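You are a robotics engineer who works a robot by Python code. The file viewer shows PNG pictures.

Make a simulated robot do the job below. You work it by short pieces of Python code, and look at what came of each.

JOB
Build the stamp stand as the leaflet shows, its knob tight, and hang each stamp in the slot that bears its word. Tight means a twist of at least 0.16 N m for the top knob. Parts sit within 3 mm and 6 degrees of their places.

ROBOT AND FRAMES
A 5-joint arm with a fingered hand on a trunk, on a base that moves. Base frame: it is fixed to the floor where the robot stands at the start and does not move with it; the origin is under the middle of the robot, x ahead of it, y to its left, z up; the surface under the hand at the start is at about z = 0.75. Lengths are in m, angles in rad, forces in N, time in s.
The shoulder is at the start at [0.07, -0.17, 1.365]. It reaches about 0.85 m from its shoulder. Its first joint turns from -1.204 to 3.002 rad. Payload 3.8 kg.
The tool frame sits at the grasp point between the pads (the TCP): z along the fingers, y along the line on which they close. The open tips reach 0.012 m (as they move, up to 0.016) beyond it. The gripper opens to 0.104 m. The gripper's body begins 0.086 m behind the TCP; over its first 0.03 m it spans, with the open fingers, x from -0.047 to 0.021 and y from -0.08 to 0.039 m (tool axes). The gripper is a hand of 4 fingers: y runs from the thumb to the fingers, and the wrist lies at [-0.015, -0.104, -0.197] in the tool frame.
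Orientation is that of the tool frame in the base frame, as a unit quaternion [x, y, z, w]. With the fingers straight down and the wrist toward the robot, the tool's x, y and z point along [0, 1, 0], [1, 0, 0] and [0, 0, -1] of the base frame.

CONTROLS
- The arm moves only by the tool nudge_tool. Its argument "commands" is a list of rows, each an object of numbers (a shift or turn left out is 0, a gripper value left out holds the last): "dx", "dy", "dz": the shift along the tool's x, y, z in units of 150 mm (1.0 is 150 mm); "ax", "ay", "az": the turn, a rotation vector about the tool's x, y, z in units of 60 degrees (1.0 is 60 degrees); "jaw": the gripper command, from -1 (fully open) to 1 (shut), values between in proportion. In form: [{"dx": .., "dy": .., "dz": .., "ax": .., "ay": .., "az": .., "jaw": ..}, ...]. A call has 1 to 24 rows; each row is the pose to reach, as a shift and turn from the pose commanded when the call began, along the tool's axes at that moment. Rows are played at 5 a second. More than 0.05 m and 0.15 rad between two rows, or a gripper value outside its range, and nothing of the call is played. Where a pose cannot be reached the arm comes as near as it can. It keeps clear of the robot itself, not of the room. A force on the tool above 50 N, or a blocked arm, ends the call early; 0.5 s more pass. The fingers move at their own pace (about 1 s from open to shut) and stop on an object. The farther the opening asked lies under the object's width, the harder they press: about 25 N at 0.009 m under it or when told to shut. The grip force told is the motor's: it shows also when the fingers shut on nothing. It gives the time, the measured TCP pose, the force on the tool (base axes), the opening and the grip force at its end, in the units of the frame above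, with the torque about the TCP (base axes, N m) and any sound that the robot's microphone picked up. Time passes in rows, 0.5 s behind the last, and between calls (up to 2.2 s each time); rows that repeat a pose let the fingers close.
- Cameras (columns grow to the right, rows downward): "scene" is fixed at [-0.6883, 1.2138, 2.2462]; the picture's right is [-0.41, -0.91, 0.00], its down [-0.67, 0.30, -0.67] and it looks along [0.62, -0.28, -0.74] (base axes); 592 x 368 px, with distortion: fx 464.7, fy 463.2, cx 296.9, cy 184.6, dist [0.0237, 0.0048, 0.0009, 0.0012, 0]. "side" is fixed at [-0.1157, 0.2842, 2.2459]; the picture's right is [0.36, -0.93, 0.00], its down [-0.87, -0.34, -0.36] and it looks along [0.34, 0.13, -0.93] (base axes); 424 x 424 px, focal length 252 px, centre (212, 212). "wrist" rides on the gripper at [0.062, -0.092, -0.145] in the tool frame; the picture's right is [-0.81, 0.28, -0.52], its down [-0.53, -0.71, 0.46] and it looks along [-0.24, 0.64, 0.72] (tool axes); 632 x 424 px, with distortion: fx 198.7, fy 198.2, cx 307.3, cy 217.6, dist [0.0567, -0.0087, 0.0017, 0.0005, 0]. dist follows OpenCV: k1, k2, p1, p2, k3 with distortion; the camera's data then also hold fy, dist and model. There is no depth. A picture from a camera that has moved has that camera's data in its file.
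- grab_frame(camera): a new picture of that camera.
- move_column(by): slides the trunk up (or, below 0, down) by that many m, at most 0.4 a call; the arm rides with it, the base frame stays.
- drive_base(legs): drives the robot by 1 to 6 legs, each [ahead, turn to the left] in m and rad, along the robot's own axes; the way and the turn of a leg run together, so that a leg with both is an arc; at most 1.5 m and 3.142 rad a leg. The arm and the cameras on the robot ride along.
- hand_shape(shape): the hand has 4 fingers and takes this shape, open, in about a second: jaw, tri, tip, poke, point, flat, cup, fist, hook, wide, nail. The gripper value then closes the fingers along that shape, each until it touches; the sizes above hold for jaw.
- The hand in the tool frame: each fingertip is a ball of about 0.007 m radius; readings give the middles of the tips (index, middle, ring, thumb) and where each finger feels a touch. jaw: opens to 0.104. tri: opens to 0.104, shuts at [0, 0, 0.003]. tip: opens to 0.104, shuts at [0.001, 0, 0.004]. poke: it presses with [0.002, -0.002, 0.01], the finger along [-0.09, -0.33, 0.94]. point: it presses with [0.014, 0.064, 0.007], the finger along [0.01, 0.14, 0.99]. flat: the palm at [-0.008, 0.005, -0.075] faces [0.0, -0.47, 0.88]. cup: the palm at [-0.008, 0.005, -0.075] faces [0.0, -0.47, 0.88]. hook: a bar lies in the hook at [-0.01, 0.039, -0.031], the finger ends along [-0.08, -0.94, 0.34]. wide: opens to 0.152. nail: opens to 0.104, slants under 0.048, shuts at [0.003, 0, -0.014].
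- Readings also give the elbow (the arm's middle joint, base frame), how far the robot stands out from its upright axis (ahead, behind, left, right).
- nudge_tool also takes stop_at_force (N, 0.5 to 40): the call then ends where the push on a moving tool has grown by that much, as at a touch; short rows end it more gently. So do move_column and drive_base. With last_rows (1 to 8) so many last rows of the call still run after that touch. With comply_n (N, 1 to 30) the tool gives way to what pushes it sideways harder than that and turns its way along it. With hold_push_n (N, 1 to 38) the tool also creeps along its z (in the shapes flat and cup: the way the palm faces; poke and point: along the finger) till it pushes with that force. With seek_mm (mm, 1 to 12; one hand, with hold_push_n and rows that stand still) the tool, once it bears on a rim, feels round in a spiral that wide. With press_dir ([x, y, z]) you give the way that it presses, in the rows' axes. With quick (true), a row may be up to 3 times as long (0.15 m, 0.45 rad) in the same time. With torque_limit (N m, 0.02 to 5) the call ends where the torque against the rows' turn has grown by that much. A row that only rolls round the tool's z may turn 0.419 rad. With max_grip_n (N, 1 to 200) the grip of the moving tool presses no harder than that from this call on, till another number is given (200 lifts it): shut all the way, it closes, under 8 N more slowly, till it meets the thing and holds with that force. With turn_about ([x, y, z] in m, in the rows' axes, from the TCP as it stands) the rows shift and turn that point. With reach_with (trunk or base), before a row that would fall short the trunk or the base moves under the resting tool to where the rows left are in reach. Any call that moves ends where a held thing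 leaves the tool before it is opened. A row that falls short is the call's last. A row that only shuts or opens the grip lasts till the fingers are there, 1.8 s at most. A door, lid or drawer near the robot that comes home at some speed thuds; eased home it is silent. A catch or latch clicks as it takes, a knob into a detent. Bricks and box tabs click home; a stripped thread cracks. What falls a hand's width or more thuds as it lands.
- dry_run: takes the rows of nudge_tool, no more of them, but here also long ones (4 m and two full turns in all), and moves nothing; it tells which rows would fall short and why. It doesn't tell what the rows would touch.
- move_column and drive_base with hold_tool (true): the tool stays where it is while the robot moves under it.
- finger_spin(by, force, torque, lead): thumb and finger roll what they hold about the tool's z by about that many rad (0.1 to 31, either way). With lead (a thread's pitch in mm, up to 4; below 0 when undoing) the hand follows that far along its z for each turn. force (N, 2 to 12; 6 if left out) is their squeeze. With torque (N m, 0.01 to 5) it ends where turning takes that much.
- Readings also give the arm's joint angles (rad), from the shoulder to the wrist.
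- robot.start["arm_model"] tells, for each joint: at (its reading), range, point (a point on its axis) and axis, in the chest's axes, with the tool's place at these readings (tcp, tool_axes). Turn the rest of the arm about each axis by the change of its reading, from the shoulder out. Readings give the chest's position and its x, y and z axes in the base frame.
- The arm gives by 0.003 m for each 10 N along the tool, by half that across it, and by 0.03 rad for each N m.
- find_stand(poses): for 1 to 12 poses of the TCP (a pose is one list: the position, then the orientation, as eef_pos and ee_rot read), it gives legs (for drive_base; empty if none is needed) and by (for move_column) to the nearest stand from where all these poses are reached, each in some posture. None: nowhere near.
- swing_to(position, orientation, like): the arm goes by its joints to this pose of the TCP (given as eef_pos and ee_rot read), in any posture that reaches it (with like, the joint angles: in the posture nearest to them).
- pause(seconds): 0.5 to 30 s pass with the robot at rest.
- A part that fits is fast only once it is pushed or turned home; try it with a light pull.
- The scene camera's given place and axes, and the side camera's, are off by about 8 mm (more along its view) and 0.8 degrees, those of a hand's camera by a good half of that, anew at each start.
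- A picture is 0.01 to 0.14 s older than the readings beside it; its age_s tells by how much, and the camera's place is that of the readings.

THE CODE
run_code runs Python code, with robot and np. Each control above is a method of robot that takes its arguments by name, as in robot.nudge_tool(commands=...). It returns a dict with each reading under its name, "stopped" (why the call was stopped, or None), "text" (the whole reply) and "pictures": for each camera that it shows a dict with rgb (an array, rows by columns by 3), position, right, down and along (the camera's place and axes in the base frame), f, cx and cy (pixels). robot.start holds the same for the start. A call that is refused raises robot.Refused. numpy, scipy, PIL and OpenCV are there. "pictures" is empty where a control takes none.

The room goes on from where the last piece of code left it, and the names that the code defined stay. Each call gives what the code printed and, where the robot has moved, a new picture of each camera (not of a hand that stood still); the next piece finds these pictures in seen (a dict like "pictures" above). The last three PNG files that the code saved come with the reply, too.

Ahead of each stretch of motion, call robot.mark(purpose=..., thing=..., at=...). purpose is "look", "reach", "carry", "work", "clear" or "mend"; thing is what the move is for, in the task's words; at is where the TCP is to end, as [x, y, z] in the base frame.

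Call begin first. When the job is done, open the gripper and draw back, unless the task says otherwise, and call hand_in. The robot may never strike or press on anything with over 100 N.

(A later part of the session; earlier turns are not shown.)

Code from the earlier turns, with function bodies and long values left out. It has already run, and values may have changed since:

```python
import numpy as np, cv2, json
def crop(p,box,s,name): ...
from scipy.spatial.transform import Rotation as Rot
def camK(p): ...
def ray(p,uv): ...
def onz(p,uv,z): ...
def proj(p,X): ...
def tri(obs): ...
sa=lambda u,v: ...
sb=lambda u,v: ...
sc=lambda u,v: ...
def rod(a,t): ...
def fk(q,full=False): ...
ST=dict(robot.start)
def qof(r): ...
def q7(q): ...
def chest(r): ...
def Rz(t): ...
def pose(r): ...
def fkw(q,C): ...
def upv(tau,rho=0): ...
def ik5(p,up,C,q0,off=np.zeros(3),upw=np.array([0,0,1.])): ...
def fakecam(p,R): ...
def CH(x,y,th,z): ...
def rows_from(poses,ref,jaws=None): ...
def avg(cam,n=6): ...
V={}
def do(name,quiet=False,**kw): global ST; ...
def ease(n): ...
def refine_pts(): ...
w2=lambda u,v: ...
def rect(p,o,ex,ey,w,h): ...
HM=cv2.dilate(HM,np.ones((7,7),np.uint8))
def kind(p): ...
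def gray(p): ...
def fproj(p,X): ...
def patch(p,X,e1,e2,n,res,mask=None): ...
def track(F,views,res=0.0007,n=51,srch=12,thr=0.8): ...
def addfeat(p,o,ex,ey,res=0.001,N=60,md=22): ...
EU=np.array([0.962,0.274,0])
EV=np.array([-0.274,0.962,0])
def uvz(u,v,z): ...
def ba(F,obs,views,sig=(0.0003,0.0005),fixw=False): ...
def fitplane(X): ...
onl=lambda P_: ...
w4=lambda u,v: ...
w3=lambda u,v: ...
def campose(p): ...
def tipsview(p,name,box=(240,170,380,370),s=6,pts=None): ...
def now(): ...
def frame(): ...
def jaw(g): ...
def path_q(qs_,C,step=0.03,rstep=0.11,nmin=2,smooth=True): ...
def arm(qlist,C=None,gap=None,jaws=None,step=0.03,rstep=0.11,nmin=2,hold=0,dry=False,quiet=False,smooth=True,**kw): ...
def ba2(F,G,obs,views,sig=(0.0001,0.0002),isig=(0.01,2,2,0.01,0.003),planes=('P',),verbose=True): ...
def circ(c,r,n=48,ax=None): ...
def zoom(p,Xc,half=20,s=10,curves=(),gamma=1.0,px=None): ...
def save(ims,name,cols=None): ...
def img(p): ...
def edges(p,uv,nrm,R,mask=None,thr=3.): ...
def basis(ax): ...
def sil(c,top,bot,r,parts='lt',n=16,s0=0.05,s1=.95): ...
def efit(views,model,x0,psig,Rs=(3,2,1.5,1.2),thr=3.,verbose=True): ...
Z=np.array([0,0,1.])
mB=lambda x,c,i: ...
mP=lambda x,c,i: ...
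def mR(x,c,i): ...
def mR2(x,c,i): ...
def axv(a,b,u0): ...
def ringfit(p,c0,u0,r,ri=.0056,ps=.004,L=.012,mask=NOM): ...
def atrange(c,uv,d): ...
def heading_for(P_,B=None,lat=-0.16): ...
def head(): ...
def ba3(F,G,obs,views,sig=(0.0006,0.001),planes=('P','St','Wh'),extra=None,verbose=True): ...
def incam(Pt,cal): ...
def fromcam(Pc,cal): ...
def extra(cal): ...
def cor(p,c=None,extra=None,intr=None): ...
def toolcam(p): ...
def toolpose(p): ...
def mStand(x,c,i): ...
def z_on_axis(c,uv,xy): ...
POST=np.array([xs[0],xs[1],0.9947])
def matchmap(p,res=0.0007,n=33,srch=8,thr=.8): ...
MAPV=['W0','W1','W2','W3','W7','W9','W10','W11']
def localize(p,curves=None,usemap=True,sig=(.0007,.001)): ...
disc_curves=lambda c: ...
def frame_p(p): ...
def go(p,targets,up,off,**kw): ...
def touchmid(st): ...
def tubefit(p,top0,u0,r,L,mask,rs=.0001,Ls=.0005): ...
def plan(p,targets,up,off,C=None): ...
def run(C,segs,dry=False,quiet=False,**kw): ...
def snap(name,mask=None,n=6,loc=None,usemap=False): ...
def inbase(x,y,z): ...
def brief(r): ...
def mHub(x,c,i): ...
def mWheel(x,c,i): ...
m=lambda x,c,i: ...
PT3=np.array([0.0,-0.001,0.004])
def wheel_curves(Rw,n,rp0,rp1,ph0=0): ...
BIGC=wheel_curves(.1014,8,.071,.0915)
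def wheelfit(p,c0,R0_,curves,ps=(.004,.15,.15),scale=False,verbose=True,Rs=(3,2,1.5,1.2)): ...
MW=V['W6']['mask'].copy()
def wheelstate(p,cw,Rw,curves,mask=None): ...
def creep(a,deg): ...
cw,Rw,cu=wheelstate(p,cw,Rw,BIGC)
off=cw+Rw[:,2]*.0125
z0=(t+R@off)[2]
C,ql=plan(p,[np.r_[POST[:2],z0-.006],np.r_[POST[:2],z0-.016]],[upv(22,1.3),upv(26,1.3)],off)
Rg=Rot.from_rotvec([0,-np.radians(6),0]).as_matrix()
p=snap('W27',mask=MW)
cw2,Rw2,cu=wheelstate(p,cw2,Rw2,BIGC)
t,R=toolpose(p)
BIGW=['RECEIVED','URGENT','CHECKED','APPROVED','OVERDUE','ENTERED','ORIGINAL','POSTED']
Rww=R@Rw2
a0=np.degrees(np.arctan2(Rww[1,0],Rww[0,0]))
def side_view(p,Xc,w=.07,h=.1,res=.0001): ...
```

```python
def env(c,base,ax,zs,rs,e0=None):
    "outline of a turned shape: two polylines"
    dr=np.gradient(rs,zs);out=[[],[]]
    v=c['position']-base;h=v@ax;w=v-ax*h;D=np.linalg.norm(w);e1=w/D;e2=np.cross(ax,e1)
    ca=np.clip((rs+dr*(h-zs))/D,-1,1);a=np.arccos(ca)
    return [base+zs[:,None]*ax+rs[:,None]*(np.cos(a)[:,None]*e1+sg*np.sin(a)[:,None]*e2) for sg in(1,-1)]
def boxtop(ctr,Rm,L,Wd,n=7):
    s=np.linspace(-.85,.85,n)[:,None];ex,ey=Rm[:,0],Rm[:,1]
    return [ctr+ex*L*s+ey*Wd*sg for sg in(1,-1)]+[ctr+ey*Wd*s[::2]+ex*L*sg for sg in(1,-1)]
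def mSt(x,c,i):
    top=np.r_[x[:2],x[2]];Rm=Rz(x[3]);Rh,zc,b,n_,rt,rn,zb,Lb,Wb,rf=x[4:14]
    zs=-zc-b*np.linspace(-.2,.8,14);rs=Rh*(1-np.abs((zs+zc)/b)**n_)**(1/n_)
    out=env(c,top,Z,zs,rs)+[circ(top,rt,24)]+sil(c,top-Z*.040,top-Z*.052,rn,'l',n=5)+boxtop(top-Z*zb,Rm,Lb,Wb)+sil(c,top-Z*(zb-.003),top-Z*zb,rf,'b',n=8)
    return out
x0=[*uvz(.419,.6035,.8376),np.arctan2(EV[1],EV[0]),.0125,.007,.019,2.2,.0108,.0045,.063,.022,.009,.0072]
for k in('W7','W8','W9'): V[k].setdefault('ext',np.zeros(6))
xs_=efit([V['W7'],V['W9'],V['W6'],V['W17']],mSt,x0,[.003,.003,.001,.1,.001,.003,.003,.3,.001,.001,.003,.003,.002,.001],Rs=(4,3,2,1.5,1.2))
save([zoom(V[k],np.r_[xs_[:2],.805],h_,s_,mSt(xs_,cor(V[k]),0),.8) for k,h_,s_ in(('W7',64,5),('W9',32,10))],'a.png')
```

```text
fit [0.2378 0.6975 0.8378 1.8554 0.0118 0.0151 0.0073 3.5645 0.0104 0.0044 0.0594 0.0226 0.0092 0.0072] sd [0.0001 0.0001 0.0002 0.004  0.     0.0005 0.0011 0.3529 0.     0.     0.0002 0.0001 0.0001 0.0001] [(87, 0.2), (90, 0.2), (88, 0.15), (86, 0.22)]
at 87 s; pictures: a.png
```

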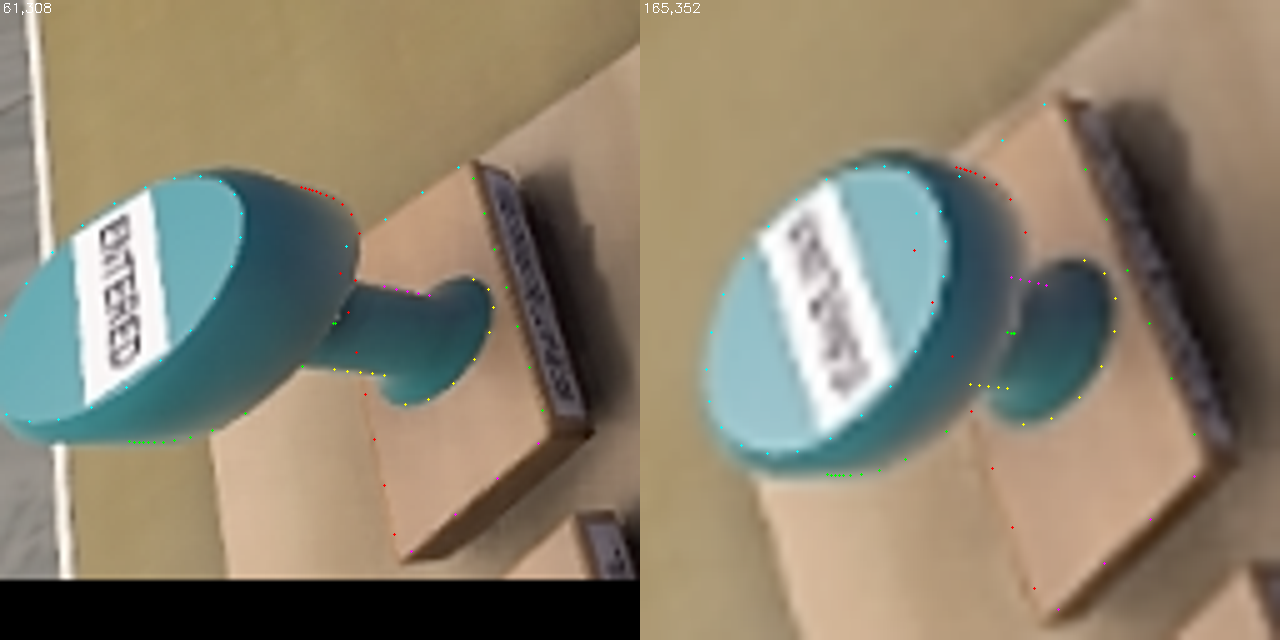

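```python
p=V['W27'];t,R=toolpose(p);Pw=t+R@PT3;up=R.T@Z
ep=R@np.array([1.,0,0]);ep[2]=0;ep/=np.linalg.norm(ep);print(ep)
ROW={'PAID':(.484,0),'SENT':(.484,1),'URGENT':(.484,2),'RECEIVED':(.484,3),'VOID':(.484,4),'OVERDUE':(.484,5),'CHECKED':(.484,6),
     'ENTERED':(.419,0),'ORIGINAL':(.419,1),'APPROVED':(.419,2),'DRAFT':(.419,3),'POSTED':(.419,4),'FILED':(.419,5),'COPY':(.419,6)}
ST0={w:uvz(u+.0008,0.6055-0.056*i,.8378) for w,(u,i) in ROW.items()}
C,ql=plan(p,[Pw-ep*.03+Z*.012,Pw-ep*.06+[-.03,0,.04],inbase(.45,-.16,.955)],[up,upv(20),upv(0)],PT3)
robot.mark(purpose='clear',thing='big wheel',at=[float(v) for v in inbase(.45,-.16,.955)])
r=run(C,[('wait',1,.052),(ql,.052,.025)])
p=snap('W28',mask=V['W6']['mask'],usemap=True)
WHC=np.r_[POST[:2],.8434]
cW,RW,cu=wheelfit(p,WHC,Rz(np.radians(a0)),BIGC,Rs=(6,4,3,2,1.5));print(cW,RW[:,2],np.degrees(np.arctan2(RW[1,0],RW[0,0]))%360)
save([zoom(p,WHC,90,5,cu,.8)],'a.png')
```

```text
[0.5403 0.8415 0.    ]
t=90.5 p=[0.6368, -0.1226, 0.9566] F=[-0.9, -0.7, -0.5] T=[-0.01, 0.0, 0.0] gap=0.0513 grip=0.1 xyh=[0.1929, 0.0453, -0.029] q [-0.052  0.007  2.114 -1.412  0.016] cz 1.3876  
  rows 11 tcp [ 0.6371 -0.1231  0.9585] err mm [-1.1437  0.9094 -0.4898]
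loc [ 0.0007  0.0004  0.0007  0.0001  0.0004 -0.0001] 50 0.04 0 
fit [ 0.8284 -0.1292  0.8422 -0.0006  0.003   0.0024] sd [0.0008 0.0002 0.0008 0.004  0.0033 0.0016] [(117, 0.17)]
[ 0.8284 -0.1292  0.8422] [0.003  0.0006 1.    ] 205.9089606594936
at 91 s; pictures: scene, wrist, side, a.png
```

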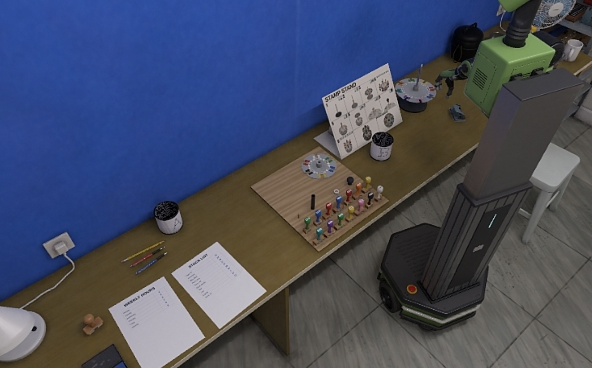

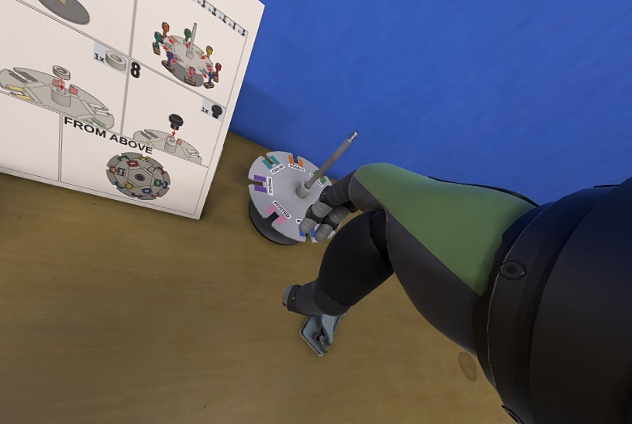

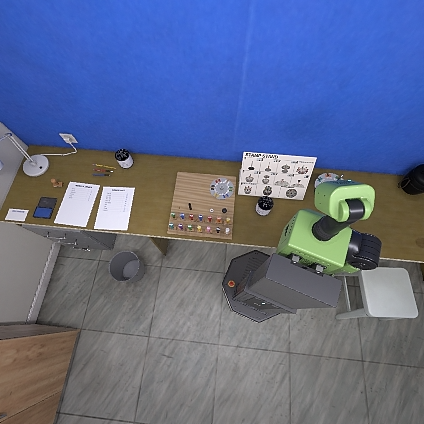

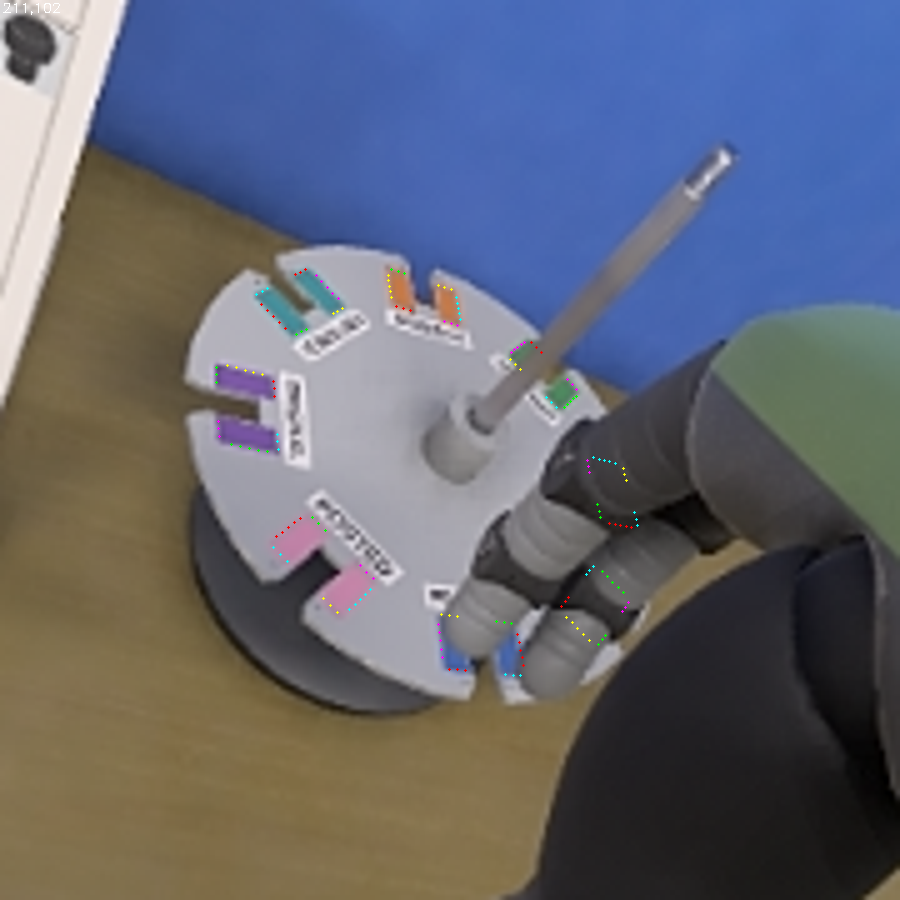

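```python
HZ=-np.linspace(.005,.0205,10);HR=.0119*(1-np.clip((-HZ-.012)/.0115,0,1)**2.6)**(1/2.6)
def stamp_curves(c,top,Rm,Lb,parts='thnbf'):
    ax=Rm[:,2];out=[]
    if 't' in parts: out.append(circ(top,.0104,28,ax if abs(ax[2]-1)>1e-12 else None))
    if 'h' in parts: out+=env(c,top,ax,HZ,HR)
    if 'n' in parts: out+=sil(c,top-ax*.040,top-ax*.052,.0044,'l',n=5)
    if 'b' in parts: out+=boxtop(top-ax*.0594,Rm,Lb,.0092)
    if 'f' in parts: out+=sil(c,top-ax*.0564,top-ax*.0594,.0072,'b',n=8)
    return out
YAW0=np.arctan2(EV[1],EV[0])
STP={};ims=[]
tv=['W3','W4','W6','W7','W9','W17']
for w,X0 in ST0.items():
    vs=[]
    for k in tv:
        u,v=fproj(cor(V[k]),X0)[0]
        if 8<u<624 and 8<v<416 and not V[k].get('mask',HM)[int(v),int(u)]: vs.append(V[k])
    if not vs: print(w,'unseen');STP[w]=np.r_[X0,YAW0,.02];continue
    x_=efit(vs,lambda x,c,i:stamp_curves(c,x[:3],np.eye(3),.02,'th'),X0,[.003,.003,.0004],Rs=(3,2,1.5),verbose=False)
    best=None
    for Lb in(.015,.019,.023):
        m=lambda x,c,i:stamp_curves(c,x_[:3],Rz(x[0]),x[1],'b')
        y=efit(vs,m,[YAW0,Lb],[.05,.002],Rs=(2,1.5),verbose=False,thr=5)
        best=y if best is None or abs(y[1]-Lb)<best_d else best;best_d=min(abs(y[1]-Lb),best_d) if Lb>.015 else abs(y[1]-Lb)
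    STP[w]=np.r_[x_,best];print(w,len(vs),x_,'uv',round(x_@EU,4),round(x_@EV,4),'yaw',round(np.degrees(best[0]-YAW0),1),'L',round(best[1],4))
    pv=min(vs,key=lambda p:np.linalg.norm(p['position']-X0)*(1+0*1))
    im=rect(cor(pv),x_+EU*.016+EV*.016,-EV*.032,-EU*.032,200,200);cv2.putText(im,w,(2,12),0,.45,(255,255,255),1);ims.append(im)
save(ims,'a.png',7)
```

```text
PAID 5 [0.3032 0.7163 0.8376] uv 0.4879 0.606 yaw 1.6 L 0.0156
SENT 6 [0.3186 0.6625 0.8376] uv 0.488 0.55 yaw -0.3 L 0.0158
URGENT 3 [0.334  0.609  0.8373] uv 0.4881 0.4943 yaw 0.5 L 0.023
RECEIVED 3 [0.3494 0.5552 0.8373] uv 0.4883 0.4383 yaw 0.4 L 0.0226
VOID 2 [0.3648 0.5013 0.8372] uv 0.4882 0.3823 yaw 0.5 L 0.0229
OVERDUE 2 [0.3778 0.4499 0.821 ] uv 0.4867 0.3293 yaw 0.0 L 0.0154
CHECKED 1 [0.39   0.3916 0.8378] uv 0.4825 0.2698 yaw 10.0 L 0.0188
ENTERED 5 [0.2379 0.6974 0.8379] uv 0.42 0.6057 yaw 0.4 L 0.0226
ORIGINAL 2 [0.2532 0.6438 0.8377] uv 0.42 0.5499 yaw 0.4 L 0.023
APPROVED 2 [0.2688 0.5898 0.8377] uv 0.4202 0.4937 yaw 0.8 L 0.0227
DRAFT 2 [0.2845 0.5358 0.8382] uv 0.4205 0.4375 yaw 1.0 L 0.0156
POSTED 2 [0.2998 0.4821 0.838 ] uv 0.4205 0.3817 yaw 0.1 L 0.0225
FILED 1 [0.3152 0.4282 0.8378] uv 0.4206 0.3256 yaw 0.9 L 0.0152
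COPY unseen
at 91 s; pictures: a.png
```

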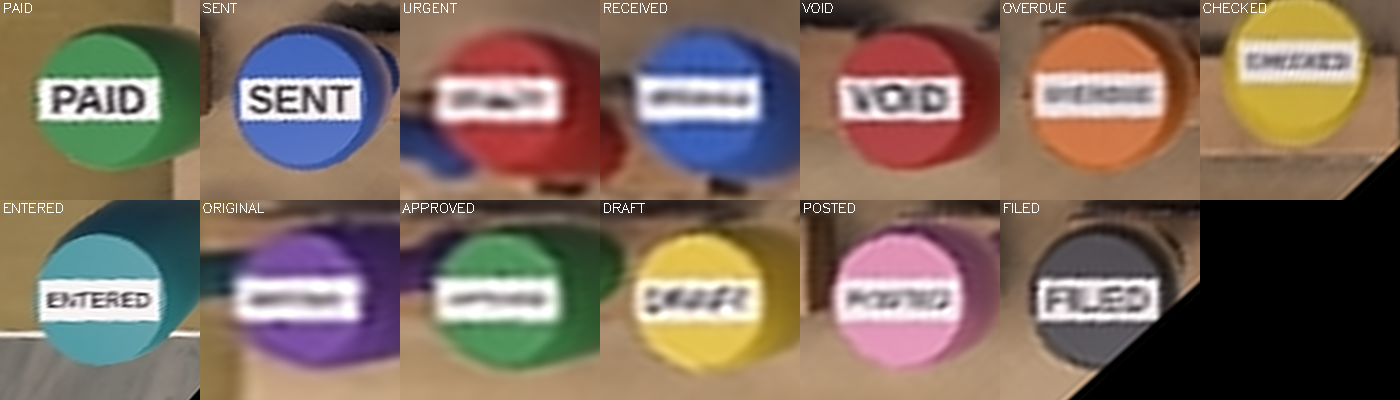

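```python
SMALLW=['PAID','COPY','VOID','FILED','DRAFT','SENT']
STP={w:np.r_[uvz(.4882 if u>.45 else .4201+.0001*i,0.606-0.056*i,.8376),YAW0+.007,.0155 if w in SMALLW else .0227] for w,(u,i) in ROW.items()}
def turn_to(P_,lat):
    th,xx=heading_for(P_,lat=lat);return do('drive_base',legs=[[0.0,float(th-head())]])
def tray_curves(skip=()):
    def f(c):
        out=[]
        for w,s in STP.items():
            if w not in DONE and w not in skip: out+=stamp_curves(c,s[:3],Rz(s[3]),s[4],'th')
        return out
    return f
DONE=[]
MT=V['W6']['mask'].copy();cv2.fillPoly(MT,[np.array([(296,232),(303,205),(330,190),(345,235),(320,250),(300,246)]),np.array([(281,295),(286,270),(320,268),(330,310)])],1)
w='POSTED'
robot.mark(purpose='reach',thing='stamp '+w,at=[float(v) for v in STP[w][:3]-Z*.005])
r=turn_to(STP[w],-.156)
p=snap('a_'+w,mask=MT,loc=tray_curves())
C,ql=plan(p,[STP[w][:3]+Z*.022],upv(0),PT3);print(ql)
r=run(C,[(ql,.036,.025)])
p=snap('b_'+w,mask=MT,loc=tray_curves())
t,R=toolpose(p);print('pinch-top',(t+R@PT3-STP[w][:3])*1000,r['fingertips'])
save([zoom(p,STP[w][:3],110,4,tray_curves()(cor(p)),.8)],'a.png')
```

```text
t=95.0 p=[0.2907, 0.5161, 0.9574] F=[0.2, -0.1, -0.1] T=[0.0, 0.02, 0.0] gap=0.0513 grip=0.0 xyh=[0.1884, 0.0476, 1.695] q [-0.049  0.007  2.112 -1.414  0.017] cz 1.3876  
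loc [ 0.0015  0.0001  0.0003 -0.0002  0.0024  0.0023] 0  419 0.25
[array([-0.2077,  0.0137,  1.9224, -1.0718,  0.0213])]
t=96.5 p=[0.2983, 0.4828, 0.8615] F=[0.5, 0.7, 0.2] T=[0.0, -0.01, 0.03] gap=0.0336 grip=0.0 xyh=[0.1884, 0.0476, 1.695] q [-0.209  0.012  1.922 -1.065  0.023] cz 1.3869  
  rows 5 tcp [0.2984 0.4859 0.8632] err mm [-1.3795  2.2276 -0.4357]
loc [ 0.0003  0.0021 -0.0005  0.0001  0.0019  0.0022] 0  348 0.23
pinch-top [ 0.2314  0.7861 21.2088] [[0.0088, 0.025, 0.0042], [-0.0091, 0.0246, 0.0042], [-0.0252, -0.0071, -0.0546], [0.0007, -0.0271, 0.0028]]
at 96 s; pictures: scene, wrist, side, a.png
```

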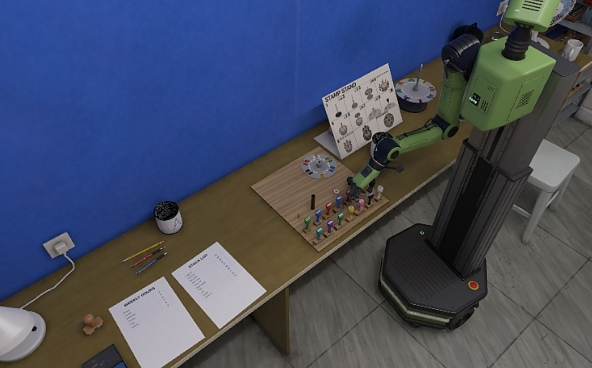

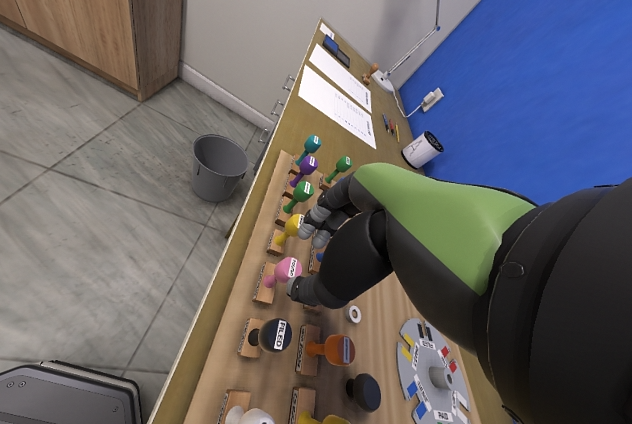

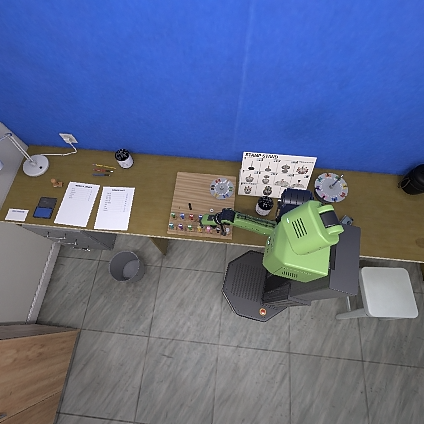

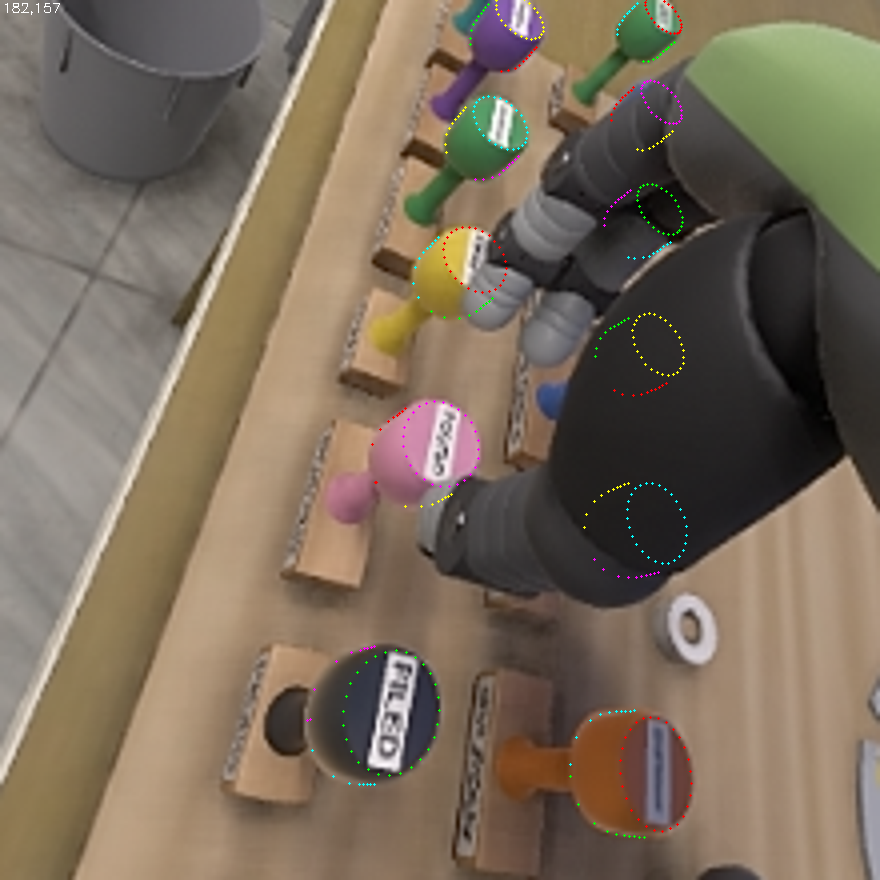

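```python
MH=np.zeros((424,632),np.uint8);cv2.fillPoly(MH,[np.array([(294,240),(303,205),(330,190),(352,170),(385,161),(430,180),(500,190),(540,204),(600,186),(632,180),(632,424),(500,424),(478,355),(425,322),(392,275),(345,300),(330,305),(296,294),(288,286),(290,270),(298,264),(318,266),(320,254),(308,248)])],1)
def held(p,top0,R0_,Lb,mask=None,verbose=True,ps=(.003,.12,.12),Rs=(4,3,2,1.5,1.2)):
    tp=dict(toolcam(p),mask=MH if mask is None else mask)
    def geo(x):
        Rm=Rot.from_rotvec(x[3:6]).as_matrix()@R0_;return top0-R0_[:,2]*.008+x[:3]+Rm[:,2]*.008,Rm
    def m(x,c,i): return stamp_curves(c,*geo(x),Lb)
    x=efit([tp],m,np.zeros(6),[ps[0],ps[0],ps[0]*.6,ps[1],ps[1],ps[2]],Rs=Rs,verbose=verbose,thr=4)
    top,Rm=geo(x);return top,Rm,zoom(tp,top,40,8,m(x,cor(tp),0),.8,px=(293,268))
C,ql=plan(p,[STP[w][:3]-Z*.008],upv(0),PT3)
r=run(C,[(ql,.036,.012),('wait',1,.036),('wait',1,'shut'),('wait',1,'shut')],max_grip_n=8)
p=snap('c_'+w,mask=MH,loc=tray_curves([w]));t,R=toolpose(p)
top_e,Rm_e=R.T@(STP[w][:3]-t),R.T@Rz(STP[w][3]);print('expected',top_e,Rm_e[:,2],Rm_e[:,0])
top,Rm,im=held(p,top_e,Rm_e,STP[w][4]);print('held',top,Rm[:,2],Rm[:,0],r['fingertips'])
save([im],'a.png')
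```

```text
t=98.8 p=[0.2982, 0.4817, 0.8332] F=[-0.4, -1.0, 1.4] Fm=[-0.2, 0.03, -0.04] T=[-0.03, 0.01, 0.0] gap=0.0145 grip=5.0 xyh=[0.1884, 0.0476, 1.695] touch=[[0.0071, 0.0112, 0.003], [-0.0056, 0.0117, 0.0042], None, [0.0003, -0.0118, 0.0028]] q [-0.204  0.01   1.822 -0.977  0.014] cz 1.3869  
  rows 6 tcp [0.299  0.4819 0.8334] err mm [-0.7487 -1.7857 -0.2149]
loc [ 0.0012 -0.0009 -0.0002  0.0017  0.0019  0.0024] 0  322 0.23
expected [-0.0005 -0.0005 -0.0028] [-0.0002 -0.0054 -1.    ] [ 0.1706  0.9853 -0.0054]
fit [ 0.0006  0.0004 -0.0004  0.0228  0.0078 -0.0442] sd [0.0003 0.0005 0.0007 0.0047 0.0041 0.0099] [(60, 0.21)]
held [ 0.0001  0.0002 -0.0033] [-0.0077  0.0175 -0.9998] [0.214  0.9767 0.0154] [[0.009, 0.0145, 0.0041], [-0.0088, 0.016, 0.0036], [-0.0256, -0.0069, -0.0581], [-0.0005, -0.0156, 0.0032]]
at 99 s; pictures: scene, wrist, side, a.png
```

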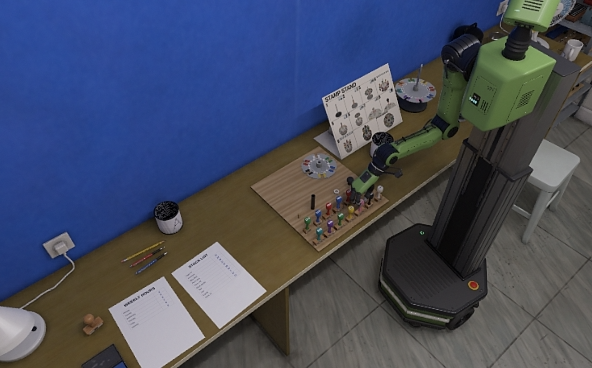

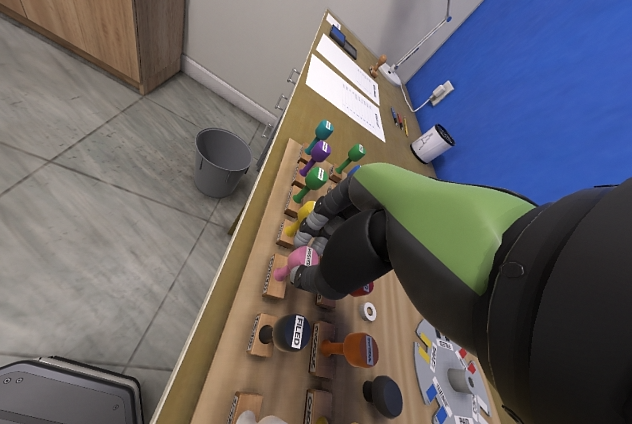

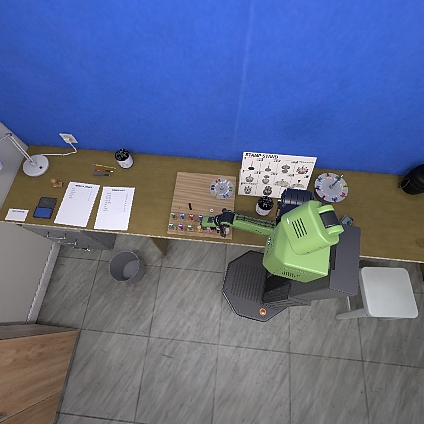

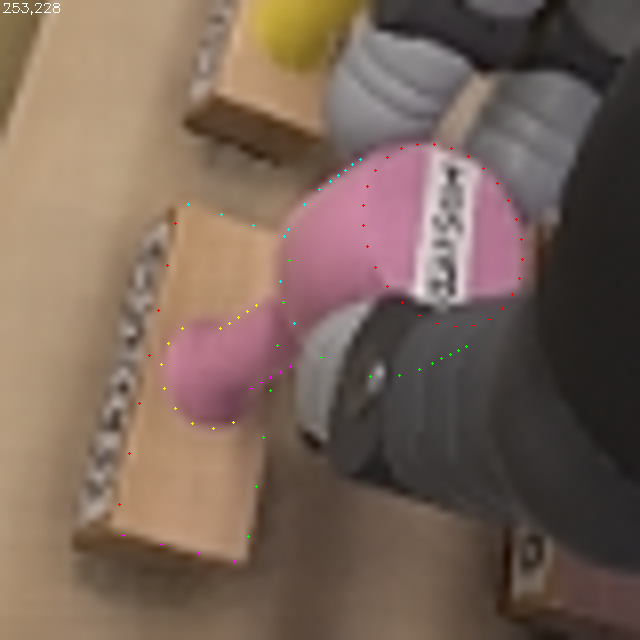

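```python
_sc0=stamp_curves
def stamp_curves(c,top,Rm,Lb,parts='thnbfl'):
    out=_sc0(c,top,Rm,Lb,parts)
    if 'l' in parts: out+=[top+Rm[:,0]*np.linspace(-.008,.008,8)[:,None]+Rm[:,1]*.0034*sg for sg in(1,-1)]
    return out
robot.mark(purpose='carry',thing='stamp '+w,at=[0.80,-0.05,0.865])
t,R=toolpose(p);Pw=t+R@PT3
C,ql=plan(p,[Pw+Z*.085,inbase(.48,-.156,.95)],R.T@Z,PT3)
r=run(C,[(ql,None,.03)])
p=snap('d_'+w,mask=MH)
top,Rm,im=held(p,top,Rm,STP[w][4]);print('held',top,Rm[:,2],Rm[:,0],r['fingertips'])
save([im],'a.png')
def az(v): return np.degrees(np.arctan2(v[1],v[0]))%360
def er(a): a=np.radians(a);return np.array([np.cos(a),np.sin(a),0])
neck=top-Rm[:,2]*.031
for th in(0.0,0.05,0.1,0.15,0.2):
    C=CH(0.193,0.046,th,1.387);q=qof(ST);s=''
    for a,rr in[(161,.114),(161,.081),(140,.081),(120,.081),(110,.081),(100,.081)]:
        q,e=ik5(WHC+er(a)*rr,Rm[:,2],C,q,neck);s+=f' | {a}: q2 {q[1]:.2f} front {az(fkw(q,C)[1]@Rm[:,1]):.0f}'
    print(th,s)
```

```text
t=100.6 p=[0.2861, 0.5435, 0.9531] F=[0.4, 0.1, -0.7] T=[-0.01, 0.01, 0.0] gap=0.0144 grip=8.3 xyh=[0.1884, 0.0476, 1.695] touch=[[0.0062, 0.0086, 0.0038], [-0.0062, 0.0105, 0.004], None, [0.0001, -0.0115, 0.0033]] q [ 0.031  0.002  2.011 -1.401  0.   ] cz 1.3869  
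  rows 6 tcp [0.2861 0.5448 0.9533] err mm [-1.4699  0.5151 -0.7352]
fit [-0.0002  0.0002  0.0005 -0.0034  0.0295 -0.0138] sd [0.0004 0.0006 0.0009 0.0067 0.0034 0.0117] [(72, 0.19)]
held [-0.0003  0.0004 -0.0028] [-0.0369  0.0144 -0.9992] [0.2277 0.9737 0.0056] [[0.009, 0.0145, 0.0041], [-0.0088, 0.0146, 0.0037], [-0.0251, -0.004, -0.0659], [-0.0003, -0.0171, 0.0027]]
0.0  | 161: q2 -0.04 front 109 | 161: q2 -0.01 front 107 | 140: q2 -0.06 front 111 | 120: q2 -0.09 front 113 | 110: q2 -0.09 front 114 | 100: q2 -0.10 front 115
0.05  | 161: q2 0.02 front 108 | 161: q2 0.04 front 106 | 140: q2 -0.01 front 110 | 120: q2 -0.04 front 112 | 110: q2 -0.04 front 113 | 100: q2 -0.05 front 113
0.1  | 161: q2 0.07 front 106 | 161: q2 0.09 front 104 | 140: q2 0.04 front 108 | 120: q2 0.01 front 111 | 110: q2 0.00 front 111 | 100: q2 0.00 front 112
0.15  | 161: q2 0.12 front 105 | 161: q2 0.14 front 103 | 140: q2 0.10 front 107 | 120: q2 0.06 front 109 | 110: q2 0.06 front 110 | 100: q2 0.05 front 110
0.2  | 161: q2 0.18 front 104 | 161: q2 0.20 front 101 | 140: q2 0.15 front 105 | 120: q2 0.12 front 107 | 110: q2 0.11 front 108 | 100: q2 0.10 front 108
at 101 s; pictures: scene, wrist, side, a.png
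```

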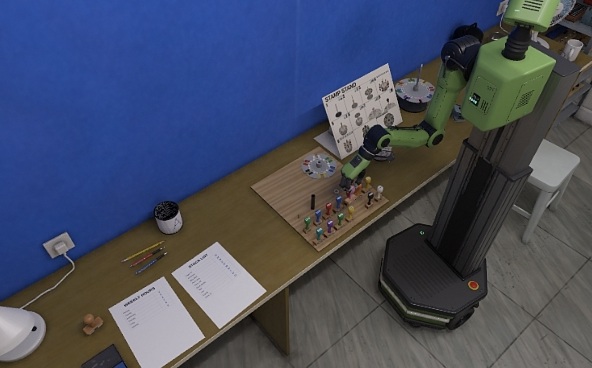

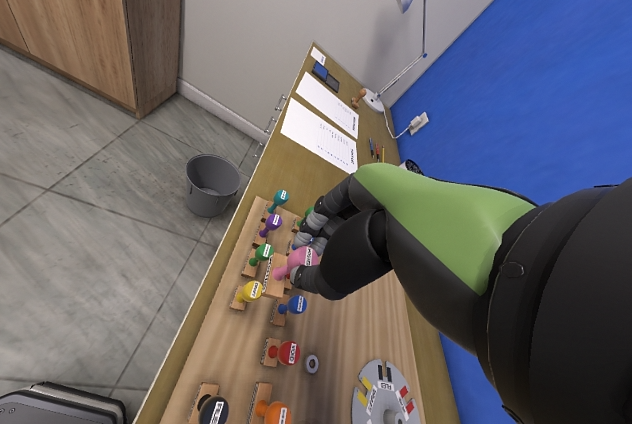

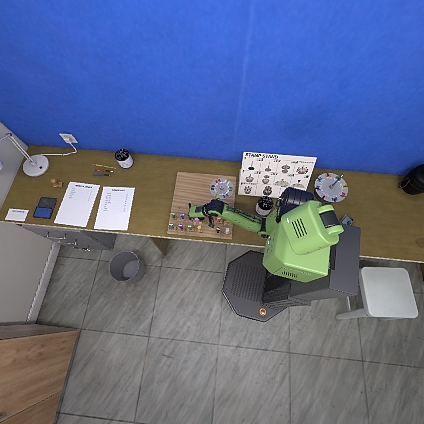

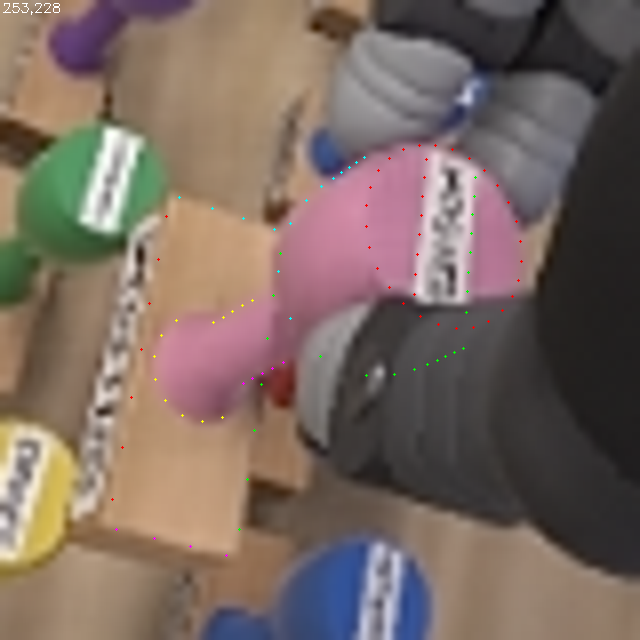

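```python
def stamp_curves(c,top,Rm,Lb,parts='thnbfl'):
    out=_sc0(c,top,Rm,Lb,parts)
    if 'l' in parts: out+=[top+Rm[:,0]*np.linspace(-.008,.008,8)[:,None]+Rm[:,1]*.003*sg for sg in(1,-1)]
    return out
def hull_mask(m,c,pts,grow=2):
    uv=fproj(c,np.vstack(pts));uv=uv[(uv>-900).all(1)]
    if len(uv)>2:
        t=np.zeros_like(m);cv2.fillConvexPoly(t,cv2.convexHull(uv.round().astype(np.int32)),1);m|=cv2.dilate(t,np.ones((2*grow+1,)*2,np.uint8))
def stamp_solids(top,Rm,Lb):
    ax=Rm[:,2];ax=ax+[1e-9,0,0]
    blk=np.array([top-ax*h+Rm[:,0]*Lb*a+Rm[:,1]*.0092*b for h in(.0594,.073) for a in(1,-1) for b in(1,-1)])
    return [[circ(top,.012,16,ax),circ(top-ax*.02,.012,16,ax)],[circ(top-ax*.02,.005,8,ax),circ(top-ax*.06,.007,8,ax)],[blk]]
def mask_held(p,top,Rm,Lb):
    m=MH.copy();c=cor(toolcam(p))
    for s in stamp_solids(top,Rm,Lb): hull_mask(m,c,s)
    return m
WH=dict(c=np.r_[POST[:2],.8422],R=RW.copy(),curves=BIGC,words=BIGW,Rr=.1014,rp=.0810,hung=[])
def slot_dir(W_,w):
    a=2*np.pi*W_['words'].index(w)/len(W_['words']);return W_['R']@np.array([np.cos(a),np.sin(a),0])
def slot_pt(W_,w,r): return W_['c']+slot_dir(W_,w)*r
def see_wheel(p,W_,base_mask,search=12):
    "pose of the wheel in the frame of picture p"
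    c=cor(p);m=base_mask.copy()
    hull_mask(m,c,[circ(POST,.006,8),circ(W_['c'],.006,8)],1);hull_mask(m,c,[circ(W_['c']+Z*.022,.013,12),circ(W_['c'],.013,12)],1)
    best=None;im=img(p);n=len(W_['words']);rp0,rp1=W_.get('patch',(.071,.0915))
    for d in np.radians(np.arange(-search,search+.1,1.)):
        Rt=Rz(d)@W_['R'];sc=0
        for k,wd in enumerate(W_['words']):
            if wd in W_['hung']: continue
            a=2*np.pi*k/n;e1=Rt@[np.cos(a),np.sin(a),0];e2=Rt@[-np.sin(a),np.cos(a),0]
            Pp=np.array([W_['c']+e1*r_+e2*l for r_ in np.linspace(rp0+.003,rp1-.003,4) for l in(-.015,-.0115,-.008,.008,.0115,.015)]);uv=fproj(c,Pp).round().astype(int)
            ok=(uv[:,0]>=0)&(uv[:,0]<632)&(uv[:,1]>=0)&(uv[:,1]<424);uv=uv[ok];uv=uv[m[uv[:,1],uv[:,0]]==0]
            if len(uv): col=im[uv[:,1],uv[:,0]];col=col/(col.sum(1,keepdims=True)+30);ref=np.array(COL[wd],float);ref/=ref.sum()+30;sc+=(np.exp(-(np.linalg.norm(col-ref,axis=1)/.08)**2)-.3).sum() if wd not in('COPY','FILED') else 0
        if best is None or sc>best[0]+1e-6 or(abs(sc-best[0])<1e-6 and abs(d)<abs(best[1])): best=(sc,d)
    d=best[1] if best[0]>5 else 0.;W2=dict(W_,R=Rz(d)@W_['R'])
    for wd in W_['hung']:
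        e=slot_dir(W2,wd);Rm_=np.c_[np.cross(e,Z),e,Z]
        for s in stamp_solids(slot_pt(W2,wd,W_['rp'])+Z*HANG,Rm_,STP[wd][4])[:1]: hull_mask(m,c,s)
    cc,RR,cu=wheelfit(dict(p,mask=m),W2['c'],W2['R'],W_['curves'],ps=(np.array([.0015,.0015,.001]),.03,.1),verbose=False,Rs=(2.5,2,1.5,1.2))
    W_['c'],W_['R']=cc,RR
    print('wheel',(cc-np.r_[POST[:2],0])*1000,'tilt',RR[:2,2],'turned',round(np.degrees(d)),round(best[0]),{wd:round(az(slot_dir(W_,wd)),1) for wd in W_['words'][:1]})
    return cu
COL={'RECEIVED':(50,85,165),'URGENT':(165,45,48),'CHECKED':(200,175,60),'APPROVED':(55,125,75),'OVERDUE':(205,110,55),'ENTERED':(55,130,140),'ORIGINAL':(108,70,150),'POSTED':(205,130,170),'COPY':(220,220,220),'FILED':(50,50,55)}
COL.update(SENT=COL['RECEIVED'],VOID=COL['URGENT'],DRAFT=COL['CHECKED'],PAID=COL['APPROVED']);HANG=.024
r=do('drive_base',legs=[[0.0,float(0.1-head())]])
p=snap('e_'+w,mask=mask_held(p,top,Rm,STP[w][4]))
top,Rm,im=held(p,top,Rm,STP[w][4]);print('held',top,Rm[:,2],Rm[:,0])
cu=see_wheel(p,WH,p['mask'])
NK=.033
C,ql=plan(p,[slot_pt(WH,w,.125)+Z*.02,slot_pt(WH,w,.114)],Rm[:,2],top-Rm[:,2]*NK)
r=run(C,[(ql,None,.022)])
p=snap('f_'+w,mask=mask_held(p,top,Rm,STP[w][4]))
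top,Rm,im=held(p,top,Rm,STP[w][4]);print('held',top,Rm[:,2],Rm[:,0])
cu=see_wheel(p,WH,p['mask'],4)
def rel(p,W_,w,top,Rm,h=NK):
    t,R=toolpose(p);e=slot_dir(W_,w);n=W_['R'][:,2];tp=t+R@top;ax=R@Rm[:,2];H=(tp-W_['c'])@n;N=tp-ax*H/(ax@n)-W_['c']
    print(f'  slot az {az(e):.1f} neck r {N@e*1000:.1f} side {N@np.cross(n,e)*1000:.1f} top over disc {H*1000:.1f} front az {az(R@Rm[:,1]):.1f} lean {np.degrees(np.arccos(min(ax@n,1))):.1f}')
    return N@e,N@np.cross(n,e),H
rel(p,WH,w,top,Rm)
save([im,zoom(p,WH['c'],80,4,cu,.8,px=(300,240))],'a.png')
```

```text
t=104.7 p=[0.6837, -0.0644, 0.9517] F=[-0.3, -0.1, -0.3] T=[-0.01, -0.02, -0.03] gap=0.0138 grip=8.7 xyh=[0.1907, 0.0473, 0.089] touch=[[0.0067, 0.0102, 0.0041], [-0.0071, 0.0114, 0.0035], None, [-0.0003, -0.0106, 0.0035]] q [ 0.03   0.002  2.009 -1.398  0.002] cz 1.3869  
fit [ 0.0006 -0.0019 -0.0023 -0.0308 -0.0096  0.0402] sd [0.0004 0.0006 0.001  0.0064 0.0036 0.0119] [(70, 0.2)]
held [ 0.0003 -0.0018 -0.0051] [-0.0273 -0.0177 -0.9995] [ 0.1885  0.9818 -0.0225]
wheel [  0.7486   2.4347 842.9978] tilt [-0.0016 -0.0031] turned -1 23 {'RECEIVED': np.float64(205.8)}
t=106.1 p=[0.7213, -0.0898, 0.869] F=[-0.4, -0.5, -0.5] T=[0.06, -0.02, 0.02] gap=0.0133 grip=8.0 xyh=[0.1907, 0.0473, 0.089] touch=[[0.0062, 0.01, 0.0032], [-0.0068, 0.0107, 0.0037], None, [-0.0018, -0.0107, 0.0026]] q [ 0.093  0.059  1.637 -1.108  0.051] cz 1.3869  
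  rows 5 tcp [ 0.7225 -0.0912  0.8692] err mm [-0.8216 -1.3366 -1.6664]
fit [ 0.0001 -0.0003 -0.0008  0.0101 -0.0138 -0.0141] sd [0.0004 0.0007 0.0011 0.0076 0.0036 0.0109] [(68, 0.19)]
held [ 0.0005 -0.002  -0.0059] [-0.0137 -0.0073 -0.9999] [ 0.2025  0.9792 -0.0099]
wheel [ -1.318    0.9165 842.9806] tilt [ 0.0049 -0.0077] turned 1 29 {'RECEIVED': np.float64(205.7)}
  slot az 160.7 neck r 113.4 side 0.0 top over disc 31.3 front az 104.2 lean 1.4
at 106 s; pictures: scene, wrist, side, a.png
```

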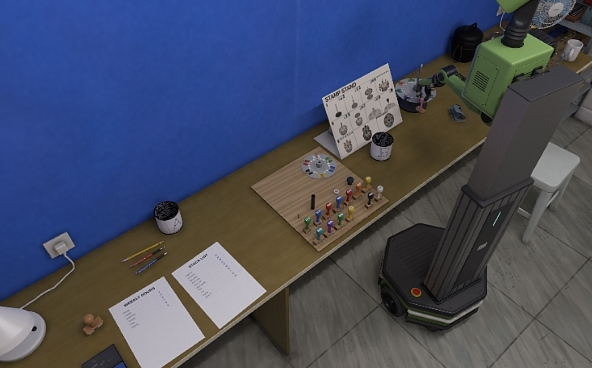

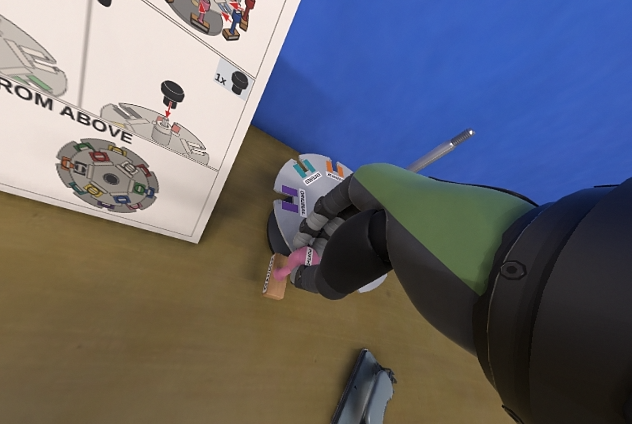

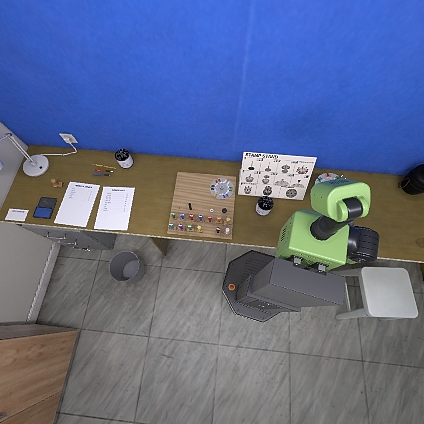

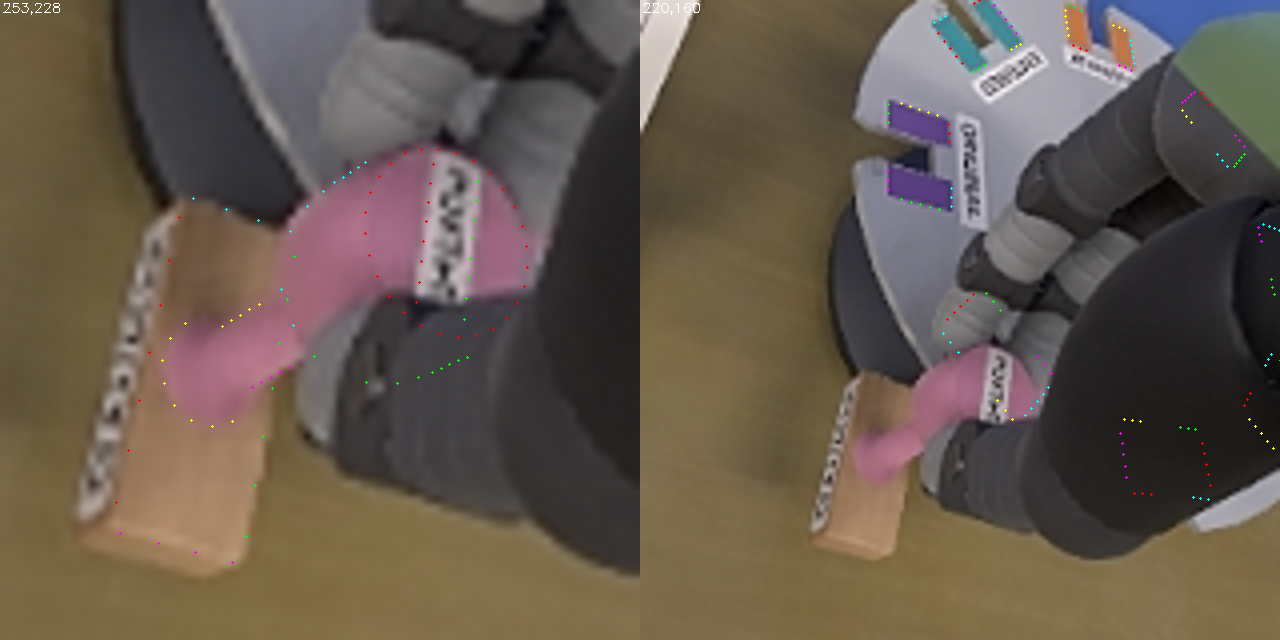

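```python
def tipcentre(st):
    f=np.array(st['fingertips']);a,b,t_=f[0],f[1],f[3];m=(a+b)/2
    return np.array([(m[0]+t_[0])/2,(m[1]+t_[1])/2+.0011,(m[2]+t_[2])/2])
def held(p,top0,R0_,Lb,mask=None,verbose=False,Rs=(3,2,1.5,1.2),ys=.0004):
    tp=dict(toolcam(p),mask=MH if mask is None else mask);tcn=tipcentre(p['st'])
    g0=top0-R0_[:,2]*.007;v=g0-cor(tp)['position'];g0=g0+v*(tcn[1]-g0[1])/v[1]*(abs(tcn[1]-g0[1])<.004)
    def geo(x):
        Rm=Rot.from_rotvec(x[3:6]).as_matrix()@R0_;return g0+x[:3]+Rm[:,2]*.007,Rm
    def m(x,c,i): return stamp_curves(c,*geo(x),Lb)
    x=efit([tp],m,np.zeros(6),[.002,ys*.5,.002,.08,.08,.1],Rs=Rs,verbose=verbose,thr=4)
    top,Rm=geo(x);print('held',top,'axis',Rm[:,2],'long',Rm[:,0],'tips',tcn)
    return top,Rm,zoom(tp,top,40,6,m(x,cor(tp),0),.8,px=(293,268))
post_curves=lambda c:sil(c,POST-Z*.016,np.r_[POST[:2],.87],.005,'l',n=25)+disc_curves(c)[:0]
MAPV=MAPV+['W16','W28']
def look_stand(name,top,Rm,w,W_,search=12):
    p=snap(name,mask=MH);top,Rm,im=held(p,top,Rm,STP[w][4]);p['mask']=mask_held(p,top,Rm,STP[w][4])
    localize(p,post_curves,usemap=True,sig=(.001,.0015));cu=see_wheel(p,W_,p['mask'],search);rl=rel(p,W_,w,top,Rm)
    return p,top,Rm,[im,zoom(p,W_['c'],80,3,cu+post_curves(cor(p)),.8,px=(310,240))],rl
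p,top,Rm,ims,rl=look_stand('f_'+w,top,Rm,w,WH,3)
C,ql=plan(p,[slot_pt(WH,w,.104),slot_pt(WH,w,.092),slot_pt(WH,w,.0818)],Rm[:,2],top-Rm[:,2]*NK)
r=run(C,[(ql,None,.007)],stop_at_force=3)
p,top,Rm,ims,rl=look_stand('g_'+w,top,Rm,w,WH,6)
save(ims,'a.png')
```

```text
held [-0.0001 -0.0009 -0.0044] axis [-0.0176  0.0025 -0.9998] long [ 0.2068  0.9784 -0.0012] tips [0.0001 0.0001 0.0034]
loc [ 0.      0.0006  0.0001  0.0003 -0.0003 -0.0001] 30 0.03 16 0.14
wheel [ -2.0537   0.6625 842.9208] tilt [ 0.0066 -0.0083] turned 0 30 {'RECEIVED': np.float64(205.7)}
  slot az 160.7 neck r 112.1 side 0.2 top over disc 29.3 front az 104.4 lean 1.5
t=107.9 p=[0.7514, -0.1007, 0.8719] F=[-0.4, -0.3, -0.1] T=[-0.02, -0.02, 0.0] gap=0.0133 grip=7.2 xyh=[0.1907, 0.0473, 0.089] touch=[[0.0061, 0.0098, 0.0034], [-0.0072, 0.0104, 0.0044], None, [-0.0008, -0.0112, 0.0033]] q [ 0.157  0.08   1.559 -1.072  0.103] cz 1.3869  
  rows 5 tcp [ 0.7512 -0.1011  0.8724] err mm [1.0004 0.6624 0.071 ]
held [-0.0006 -0.0002 -0.0033] axis [-0.0094  0.0177 -0.9998] long [0.1334 0.9909 0.0163] tips [-0.0007 -0.0002  0.0034]
loc [ 0.0002  0.0005 -0.0008 -0.0011 -0.0009  0.0002] 19 0.05 9 0.11
wheel [ -0.7329   0.5756 842.5849] tilt [0.0062 0.0001] turned 0 35 {'RECEIVED': np.float64(205.8)}
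  slot az 160.8 neck r 82.7 side 0.5 top over disc 32.9 front az 97.5 lean 0.6
at 108 s; pictures: scene, wrist, side, a.png
```

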